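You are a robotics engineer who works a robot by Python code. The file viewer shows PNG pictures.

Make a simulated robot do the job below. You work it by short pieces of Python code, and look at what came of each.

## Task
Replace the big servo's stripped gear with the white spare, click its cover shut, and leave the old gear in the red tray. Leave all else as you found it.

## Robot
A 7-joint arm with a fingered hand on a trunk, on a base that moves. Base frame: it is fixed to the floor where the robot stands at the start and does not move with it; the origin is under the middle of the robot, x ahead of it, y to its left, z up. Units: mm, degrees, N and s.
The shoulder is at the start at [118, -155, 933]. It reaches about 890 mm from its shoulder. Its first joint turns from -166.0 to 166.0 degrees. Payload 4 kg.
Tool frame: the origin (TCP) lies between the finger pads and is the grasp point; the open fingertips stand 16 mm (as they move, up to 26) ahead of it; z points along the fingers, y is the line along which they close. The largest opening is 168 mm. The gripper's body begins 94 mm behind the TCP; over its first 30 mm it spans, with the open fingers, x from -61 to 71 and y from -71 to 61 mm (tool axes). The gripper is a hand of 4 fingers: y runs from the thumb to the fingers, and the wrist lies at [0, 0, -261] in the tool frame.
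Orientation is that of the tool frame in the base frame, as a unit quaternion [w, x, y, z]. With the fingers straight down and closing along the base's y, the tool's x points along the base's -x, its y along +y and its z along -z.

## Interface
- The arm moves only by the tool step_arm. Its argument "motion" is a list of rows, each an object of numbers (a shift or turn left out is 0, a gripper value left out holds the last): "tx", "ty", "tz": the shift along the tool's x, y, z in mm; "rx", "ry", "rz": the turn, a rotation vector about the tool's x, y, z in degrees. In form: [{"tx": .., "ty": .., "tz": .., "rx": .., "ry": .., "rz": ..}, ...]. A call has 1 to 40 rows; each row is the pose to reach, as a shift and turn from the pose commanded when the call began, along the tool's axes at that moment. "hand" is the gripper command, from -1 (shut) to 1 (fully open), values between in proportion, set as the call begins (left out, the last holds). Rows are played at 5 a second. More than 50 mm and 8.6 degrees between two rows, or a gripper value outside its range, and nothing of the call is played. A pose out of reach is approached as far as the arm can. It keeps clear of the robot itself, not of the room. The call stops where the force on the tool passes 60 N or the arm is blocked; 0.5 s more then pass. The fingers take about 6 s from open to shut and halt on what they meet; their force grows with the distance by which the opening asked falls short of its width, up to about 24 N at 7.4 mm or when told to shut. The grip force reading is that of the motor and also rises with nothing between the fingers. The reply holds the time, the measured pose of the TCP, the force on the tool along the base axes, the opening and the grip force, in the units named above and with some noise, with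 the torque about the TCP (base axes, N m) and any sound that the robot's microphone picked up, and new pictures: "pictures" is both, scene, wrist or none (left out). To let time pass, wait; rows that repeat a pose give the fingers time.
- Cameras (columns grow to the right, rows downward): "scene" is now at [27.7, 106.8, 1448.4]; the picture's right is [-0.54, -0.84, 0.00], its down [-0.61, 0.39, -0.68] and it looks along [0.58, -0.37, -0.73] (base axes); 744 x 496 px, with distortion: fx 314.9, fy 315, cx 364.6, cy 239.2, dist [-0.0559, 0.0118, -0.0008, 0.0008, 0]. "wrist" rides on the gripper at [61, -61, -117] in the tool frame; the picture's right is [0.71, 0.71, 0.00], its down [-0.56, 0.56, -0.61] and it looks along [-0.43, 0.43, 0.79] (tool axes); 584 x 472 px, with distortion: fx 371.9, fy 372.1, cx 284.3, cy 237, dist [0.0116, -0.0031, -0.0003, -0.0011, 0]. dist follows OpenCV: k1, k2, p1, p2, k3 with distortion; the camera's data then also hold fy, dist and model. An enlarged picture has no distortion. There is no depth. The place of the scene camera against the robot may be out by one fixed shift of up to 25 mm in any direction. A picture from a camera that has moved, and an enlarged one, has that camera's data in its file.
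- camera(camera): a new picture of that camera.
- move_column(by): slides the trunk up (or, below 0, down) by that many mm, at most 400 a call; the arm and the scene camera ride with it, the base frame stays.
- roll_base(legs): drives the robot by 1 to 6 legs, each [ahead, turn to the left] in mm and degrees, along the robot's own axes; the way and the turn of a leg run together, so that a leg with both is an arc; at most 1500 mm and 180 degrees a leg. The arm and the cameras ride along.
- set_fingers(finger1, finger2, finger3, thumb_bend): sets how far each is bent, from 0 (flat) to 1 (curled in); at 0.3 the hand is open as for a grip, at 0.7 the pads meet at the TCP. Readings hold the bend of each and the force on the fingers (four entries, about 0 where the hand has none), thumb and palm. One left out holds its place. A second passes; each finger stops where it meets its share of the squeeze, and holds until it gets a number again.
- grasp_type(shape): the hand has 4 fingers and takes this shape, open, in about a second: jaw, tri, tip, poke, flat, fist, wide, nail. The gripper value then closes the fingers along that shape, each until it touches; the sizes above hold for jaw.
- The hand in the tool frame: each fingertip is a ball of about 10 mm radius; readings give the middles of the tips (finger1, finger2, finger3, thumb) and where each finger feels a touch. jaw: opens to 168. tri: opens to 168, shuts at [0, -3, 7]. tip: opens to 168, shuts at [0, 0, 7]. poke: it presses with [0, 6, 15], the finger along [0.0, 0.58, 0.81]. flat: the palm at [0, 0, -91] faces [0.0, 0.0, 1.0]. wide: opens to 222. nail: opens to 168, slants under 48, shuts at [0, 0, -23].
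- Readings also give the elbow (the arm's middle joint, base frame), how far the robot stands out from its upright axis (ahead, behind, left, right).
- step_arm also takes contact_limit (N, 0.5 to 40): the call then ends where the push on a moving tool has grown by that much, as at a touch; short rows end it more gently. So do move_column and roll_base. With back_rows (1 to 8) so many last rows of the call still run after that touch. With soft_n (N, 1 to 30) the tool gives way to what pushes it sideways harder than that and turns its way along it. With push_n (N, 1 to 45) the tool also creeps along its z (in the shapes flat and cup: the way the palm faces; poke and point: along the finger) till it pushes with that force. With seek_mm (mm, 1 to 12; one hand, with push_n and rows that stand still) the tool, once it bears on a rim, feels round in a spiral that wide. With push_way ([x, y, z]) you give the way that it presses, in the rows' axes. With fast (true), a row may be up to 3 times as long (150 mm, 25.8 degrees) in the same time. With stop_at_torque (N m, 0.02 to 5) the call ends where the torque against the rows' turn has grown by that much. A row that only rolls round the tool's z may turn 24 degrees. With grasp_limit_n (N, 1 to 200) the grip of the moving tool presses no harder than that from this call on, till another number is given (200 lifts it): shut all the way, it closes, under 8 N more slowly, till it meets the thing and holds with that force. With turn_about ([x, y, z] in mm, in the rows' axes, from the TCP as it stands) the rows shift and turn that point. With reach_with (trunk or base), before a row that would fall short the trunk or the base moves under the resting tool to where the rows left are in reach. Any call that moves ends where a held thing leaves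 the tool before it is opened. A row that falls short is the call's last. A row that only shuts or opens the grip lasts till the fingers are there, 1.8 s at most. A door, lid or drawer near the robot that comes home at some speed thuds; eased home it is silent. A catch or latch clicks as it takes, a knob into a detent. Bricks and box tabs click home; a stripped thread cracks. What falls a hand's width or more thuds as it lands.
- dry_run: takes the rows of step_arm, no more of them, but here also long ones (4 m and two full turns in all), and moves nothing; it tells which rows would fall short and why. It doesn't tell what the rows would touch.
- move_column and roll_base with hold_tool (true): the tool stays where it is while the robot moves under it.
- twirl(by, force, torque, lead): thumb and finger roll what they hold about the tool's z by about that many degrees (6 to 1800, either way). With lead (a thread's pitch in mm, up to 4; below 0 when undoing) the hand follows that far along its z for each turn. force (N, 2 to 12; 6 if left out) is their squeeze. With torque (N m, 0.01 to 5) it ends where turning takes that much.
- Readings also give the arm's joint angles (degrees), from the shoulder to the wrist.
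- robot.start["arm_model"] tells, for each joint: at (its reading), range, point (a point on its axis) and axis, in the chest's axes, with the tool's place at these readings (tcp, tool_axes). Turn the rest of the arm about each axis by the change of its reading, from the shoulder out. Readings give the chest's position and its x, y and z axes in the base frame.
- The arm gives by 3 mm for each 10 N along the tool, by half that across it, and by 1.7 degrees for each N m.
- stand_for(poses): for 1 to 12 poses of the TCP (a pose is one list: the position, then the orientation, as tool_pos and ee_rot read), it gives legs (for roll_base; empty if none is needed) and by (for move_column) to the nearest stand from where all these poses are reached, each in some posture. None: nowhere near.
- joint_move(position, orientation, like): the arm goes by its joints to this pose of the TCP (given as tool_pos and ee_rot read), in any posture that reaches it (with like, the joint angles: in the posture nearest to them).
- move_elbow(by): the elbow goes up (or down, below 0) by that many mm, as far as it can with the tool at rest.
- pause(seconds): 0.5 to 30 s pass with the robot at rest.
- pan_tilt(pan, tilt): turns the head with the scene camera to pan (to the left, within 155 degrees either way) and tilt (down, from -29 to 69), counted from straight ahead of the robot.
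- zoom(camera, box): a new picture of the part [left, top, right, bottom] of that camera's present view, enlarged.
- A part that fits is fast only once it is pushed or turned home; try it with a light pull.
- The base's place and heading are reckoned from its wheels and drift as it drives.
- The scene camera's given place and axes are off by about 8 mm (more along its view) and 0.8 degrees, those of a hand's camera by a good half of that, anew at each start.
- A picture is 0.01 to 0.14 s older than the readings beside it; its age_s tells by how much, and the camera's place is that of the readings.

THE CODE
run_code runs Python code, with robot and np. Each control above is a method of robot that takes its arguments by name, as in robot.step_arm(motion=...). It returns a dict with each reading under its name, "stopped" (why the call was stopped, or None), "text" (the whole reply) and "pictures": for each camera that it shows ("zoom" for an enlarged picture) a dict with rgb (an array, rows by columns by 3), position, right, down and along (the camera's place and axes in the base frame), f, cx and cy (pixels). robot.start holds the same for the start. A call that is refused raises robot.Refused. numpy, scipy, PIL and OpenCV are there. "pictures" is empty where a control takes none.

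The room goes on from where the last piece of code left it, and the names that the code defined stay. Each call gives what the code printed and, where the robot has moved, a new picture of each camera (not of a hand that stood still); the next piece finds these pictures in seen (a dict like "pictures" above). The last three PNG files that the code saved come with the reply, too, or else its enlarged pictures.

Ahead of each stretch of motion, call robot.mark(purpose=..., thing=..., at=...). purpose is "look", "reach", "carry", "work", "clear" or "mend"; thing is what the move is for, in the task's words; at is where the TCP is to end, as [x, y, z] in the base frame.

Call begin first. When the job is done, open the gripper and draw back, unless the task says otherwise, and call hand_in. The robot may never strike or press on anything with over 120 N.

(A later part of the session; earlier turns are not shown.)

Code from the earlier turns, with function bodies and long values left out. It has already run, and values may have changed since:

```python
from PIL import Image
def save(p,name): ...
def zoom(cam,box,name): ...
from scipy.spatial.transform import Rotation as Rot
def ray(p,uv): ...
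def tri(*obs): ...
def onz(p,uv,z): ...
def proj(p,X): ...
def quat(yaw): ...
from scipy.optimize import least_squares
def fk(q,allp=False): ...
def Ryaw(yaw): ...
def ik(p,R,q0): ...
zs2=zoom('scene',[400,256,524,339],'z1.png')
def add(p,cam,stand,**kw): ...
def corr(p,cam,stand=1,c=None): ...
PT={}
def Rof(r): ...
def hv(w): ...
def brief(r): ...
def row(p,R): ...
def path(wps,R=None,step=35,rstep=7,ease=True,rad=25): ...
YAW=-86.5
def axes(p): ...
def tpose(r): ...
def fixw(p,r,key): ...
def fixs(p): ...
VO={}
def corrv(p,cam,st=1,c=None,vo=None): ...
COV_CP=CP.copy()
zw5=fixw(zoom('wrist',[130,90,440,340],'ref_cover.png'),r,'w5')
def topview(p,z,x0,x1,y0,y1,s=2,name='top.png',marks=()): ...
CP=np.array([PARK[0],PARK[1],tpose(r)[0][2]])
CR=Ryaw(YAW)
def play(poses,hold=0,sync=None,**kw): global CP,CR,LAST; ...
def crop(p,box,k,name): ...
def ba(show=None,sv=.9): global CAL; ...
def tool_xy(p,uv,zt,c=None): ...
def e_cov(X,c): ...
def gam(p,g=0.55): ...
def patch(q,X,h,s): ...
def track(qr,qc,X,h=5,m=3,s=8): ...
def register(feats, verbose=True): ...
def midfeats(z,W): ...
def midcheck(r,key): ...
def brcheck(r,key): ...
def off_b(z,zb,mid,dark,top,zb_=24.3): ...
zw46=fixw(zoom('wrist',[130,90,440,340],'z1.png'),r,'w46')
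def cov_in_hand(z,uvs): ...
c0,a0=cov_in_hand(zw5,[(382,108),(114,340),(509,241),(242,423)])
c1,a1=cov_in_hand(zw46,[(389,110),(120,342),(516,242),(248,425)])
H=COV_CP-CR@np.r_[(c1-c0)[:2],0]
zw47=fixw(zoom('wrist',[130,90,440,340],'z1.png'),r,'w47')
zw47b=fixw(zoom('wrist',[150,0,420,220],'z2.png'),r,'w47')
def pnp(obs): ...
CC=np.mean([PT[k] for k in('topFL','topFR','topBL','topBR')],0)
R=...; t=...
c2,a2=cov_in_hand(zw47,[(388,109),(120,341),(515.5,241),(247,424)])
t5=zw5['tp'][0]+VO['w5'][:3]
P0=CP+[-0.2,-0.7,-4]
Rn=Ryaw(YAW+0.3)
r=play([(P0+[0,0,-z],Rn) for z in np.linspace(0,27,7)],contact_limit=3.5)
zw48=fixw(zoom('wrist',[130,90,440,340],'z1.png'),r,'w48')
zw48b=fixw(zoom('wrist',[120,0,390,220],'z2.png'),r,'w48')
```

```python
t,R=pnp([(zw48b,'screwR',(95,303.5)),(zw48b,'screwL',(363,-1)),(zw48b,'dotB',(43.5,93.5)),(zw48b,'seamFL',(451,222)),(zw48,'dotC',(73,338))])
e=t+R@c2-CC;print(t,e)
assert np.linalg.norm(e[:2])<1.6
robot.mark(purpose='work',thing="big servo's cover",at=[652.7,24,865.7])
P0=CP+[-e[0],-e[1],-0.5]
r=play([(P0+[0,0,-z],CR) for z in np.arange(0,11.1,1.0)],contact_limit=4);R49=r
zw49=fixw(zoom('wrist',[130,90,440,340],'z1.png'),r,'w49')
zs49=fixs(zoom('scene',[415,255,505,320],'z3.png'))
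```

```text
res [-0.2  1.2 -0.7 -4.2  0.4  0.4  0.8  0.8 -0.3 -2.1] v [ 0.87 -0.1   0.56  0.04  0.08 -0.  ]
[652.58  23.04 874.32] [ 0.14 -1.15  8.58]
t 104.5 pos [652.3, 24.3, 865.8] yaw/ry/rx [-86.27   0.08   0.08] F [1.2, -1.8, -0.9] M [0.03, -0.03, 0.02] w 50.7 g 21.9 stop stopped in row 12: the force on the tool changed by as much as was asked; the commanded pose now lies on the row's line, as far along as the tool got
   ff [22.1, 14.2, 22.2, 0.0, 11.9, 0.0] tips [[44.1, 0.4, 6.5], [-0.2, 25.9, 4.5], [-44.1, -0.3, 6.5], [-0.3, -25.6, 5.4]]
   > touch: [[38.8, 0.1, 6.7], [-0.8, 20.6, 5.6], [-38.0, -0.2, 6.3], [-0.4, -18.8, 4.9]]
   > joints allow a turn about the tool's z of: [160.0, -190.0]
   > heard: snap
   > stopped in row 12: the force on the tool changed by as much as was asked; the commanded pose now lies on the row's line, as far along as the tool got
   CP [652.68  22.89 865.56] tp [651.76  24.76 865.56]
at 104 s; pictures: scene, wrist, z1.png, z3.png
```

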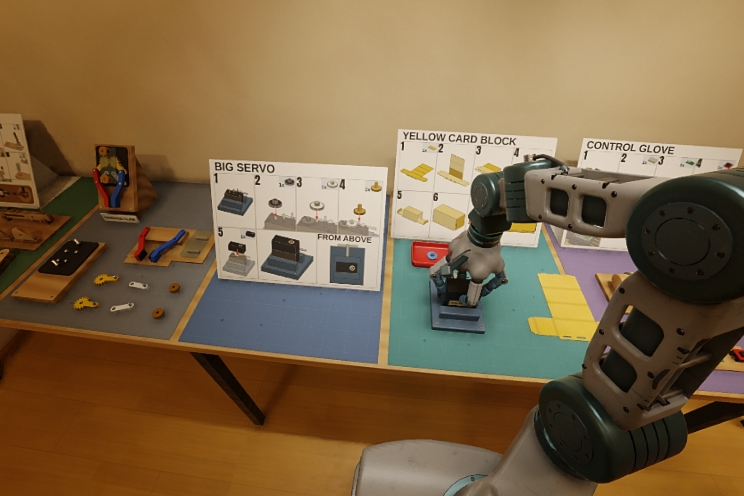

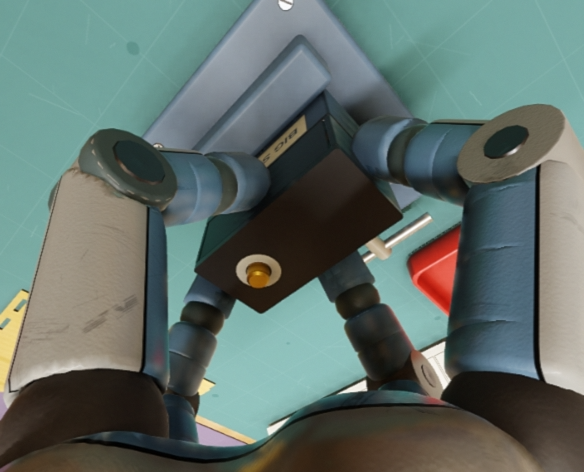

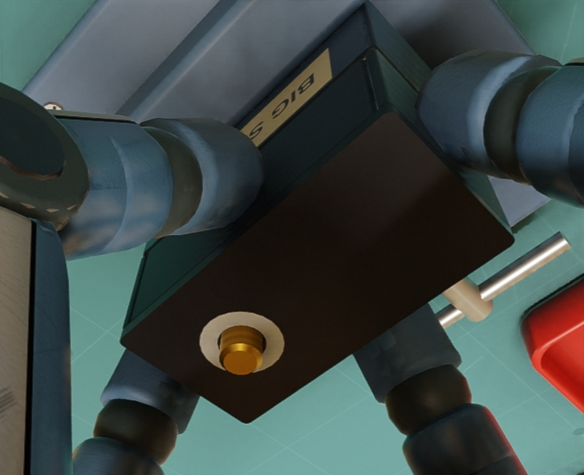

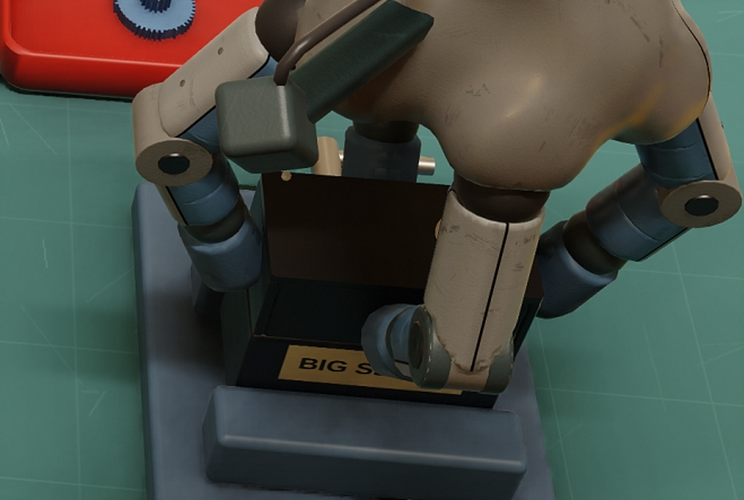

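```python
Z0=CP.copy()
r=play([(Z0+[0,0,-z],CR) for z in (1.2,2.4,3.4)],hold=1)
r=play([(Z0+[0,0,z],CR) for z in (-1.5,0,0.7,1.2)],hold=2);R50=r
zw50=fixw(zoom('wrist',[130,90,440,340],'z1.png'),r,'w50')
```

```text
t 105.4 pos [652.4, 24.3, 865.5] yaw/ry/rx [-86.27   0.01   0.16] F [-1.0, -0.7, 7.1] M [-0.01, 0.02, 0.04] w 50.9 g 21.7 stop None
   ff [22.9, 14.7, 23.0, 0.0, 13.0, 0.0] tips [[44.1, 0.4, 6.5], [-0.2, 25.9, 4.5], [-44.1, -0.3, 6.5], [-0.3, -25.6, 5.4]]
   > touch: [[38.0, 0.5, 5.8], [-0.1, 19.9, 5.2], [-38.0, 0.0, 6.4], [0.2, -18.5, 5.1]]
   > joints allow a turn about the tool's z of: [160.0, -190.0]
   CP [652.68  22.89 862.16] tp [651.94  25.   864.96]
t 106.7 pos [652.4, 24.3, 865.9] yaw/ry/rx [-86.27   0.17   0.16] F [-0.1, -0.5, -3.3] M [0.01, 0.02, 0.01] w 50.2 g 21.7 stop None
   ff [22.8, 14.0, 22.1, 0.0, 11.6, 0.1] tips [[44.1, 0.4, 6.5], [-0.2, 25.9, 4.5], [-44.1, -0.3, 6.5], [-0.3, -25.6, 5.4]]
   > mean force: [0.24, 0.29, -1.98]
   > touch: [[38.2, -0.2, 6.0], [0.2, 18.5, 4.9], [-38.2, 0.6, 6.1], [-0.3, -18.1, 4.8]]
   > joints allow a turn about the tool's z of: [160.0, -190.0]
   CP [652.68  22.89 866.76] tp [652.01  24.62 865.55]
at 107 s; pictures: scene, wrist, z1.png
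```

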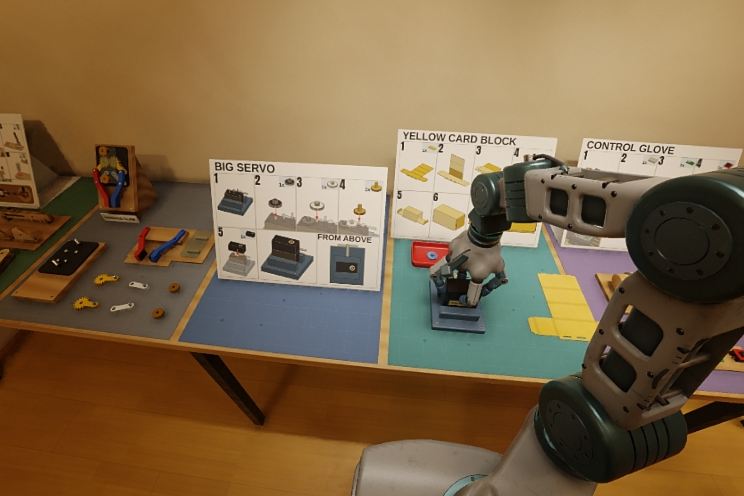

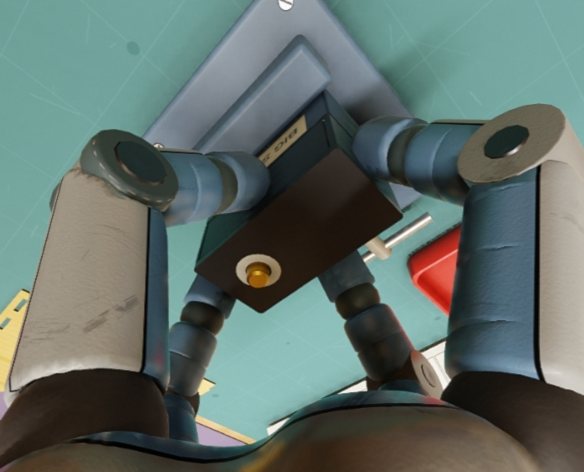

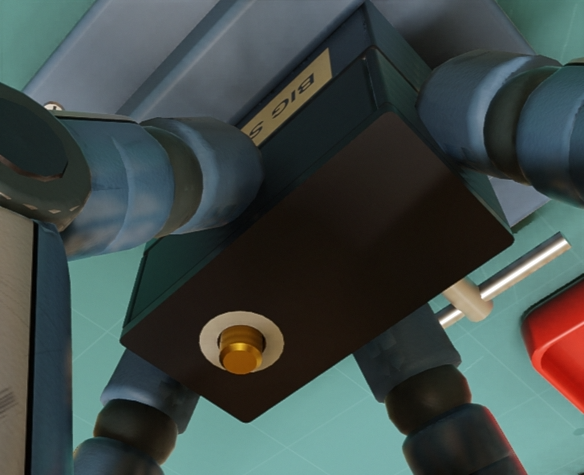

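```python
robot.mark(purpose='clear',thing="big servo's cover",at=[590,-110,990])
r=play([(Z0,CR)],hold=3,hand=hv(105))
r=play(path([Z0+[0,0,75],[590,-110,990]],step=35,rad=35),hand=1)
zfin=fixs(zoom('scene',[400,225,524,308],'z1.png'))
zfin2=fixs(zoom('scene',[400,256,524,339],'z2.png'))
a=np.asarray(zs2['rgb']).astype(np.uint8)[100:330,230:510];b=np.asarray(zfin2['rgb']).astype(np.uint8)[100:330,230:510]
Image.fromarray((255*(np.hstack([a,b])/255.)**.6).astype(np.uint8)).resize((1120,460),Image.BICUBIC).save('z3.png')
```

```text
t 108.0 pos [652.4, 24.3, 865.8] yaw/ry/rx [-86.27   0.08   0.08] F [0.3, -1.0, 0.1] M [0.03, -0.01, 0.02] w 105.0 g 0.1 stop None
   ff [0.0, 0.1, 0.1, 0.1, 0.0, 0.0] tips [[64.5, -0.5, 5.8], [-1.1, 60.9, 6.6], [-63.5, 0.5, 5.9], [0.0, -62.8, 7.1]]
   > mean force: [-0.15, -0.11, 0.19]
   > joints allow a turn about the tool's z of: [160.0, -190.0]
   CP [652.68  22.89 865.56] tp [651.79  24.57 865.28]
t 110.3 pos [589.4, -106.5, 990.6] yaw/ry/rx [-86.27   0.08   0.08] F [0.6, -0.5, 0.2] M [0.0, -0.01, 0.0] w 167.9 g 0.0 stop None
   ff [0.0, 0.0, 0.0, 0.0, 0.0, 0.0] tips [[94.3, -0.8, 7.3], [0.5, 93.6, 6.6], [-93.8, 0.1, 6.6], [0.0, -92.1, 6.8]]
   > joints allow a turn about the tool's z of: [200.0, -170.0]
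   CP [ 590. -110.  990.] tp [ 589.01 -106.29  989.68]
at 110 s; pictures: scene, wrist, z1.png, z2.png, z3.png
```

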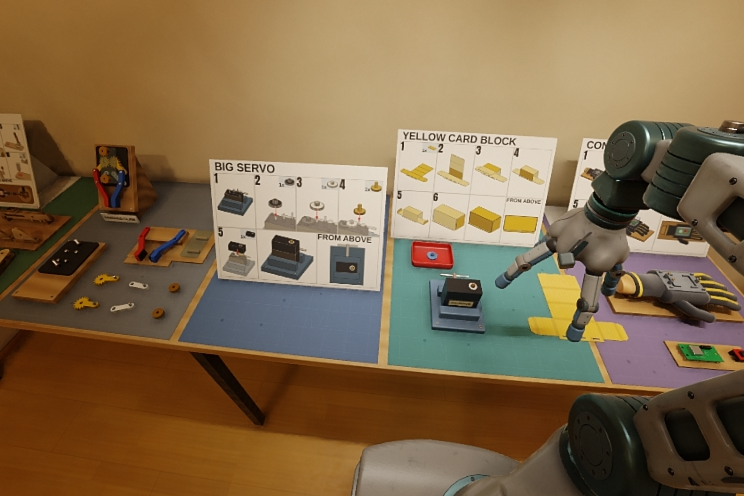

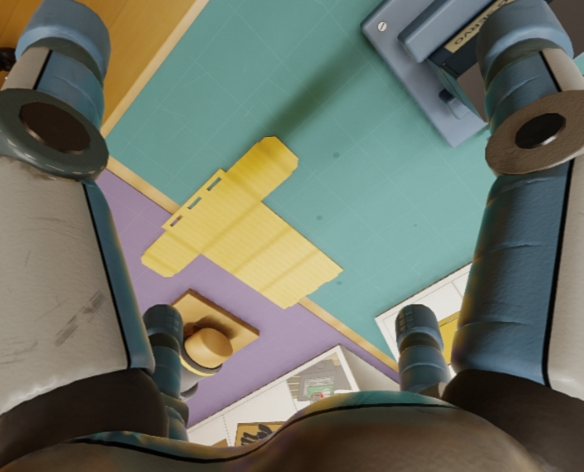

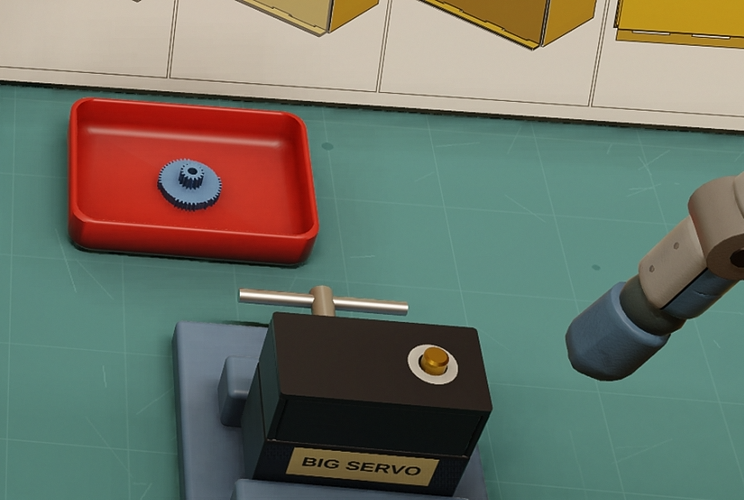

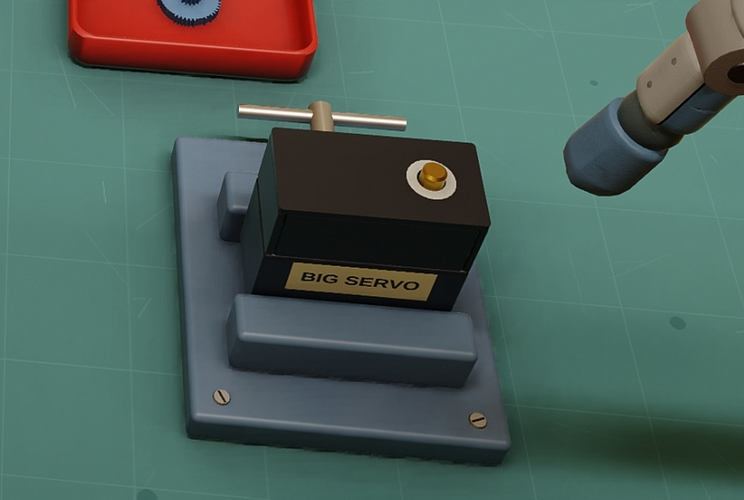

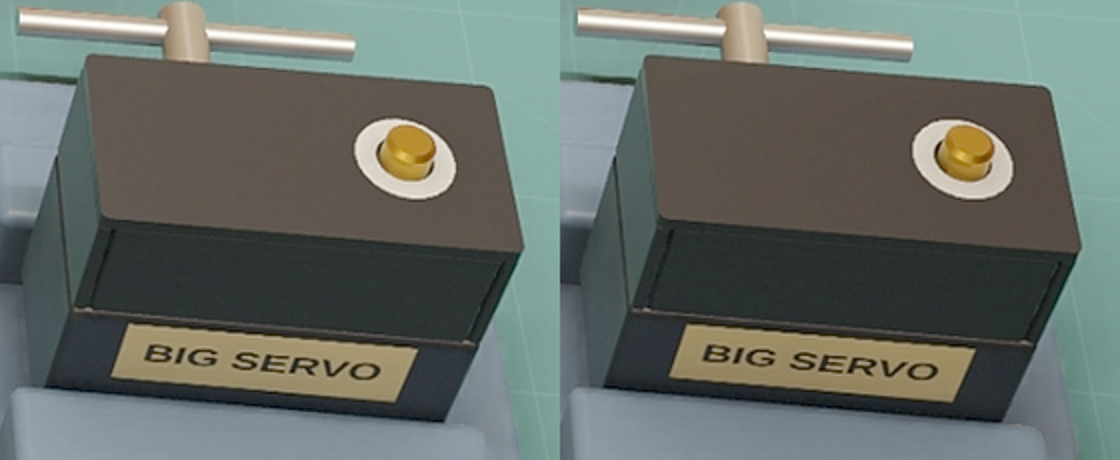

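Request:
hand_in()

```text
Handed in.
```

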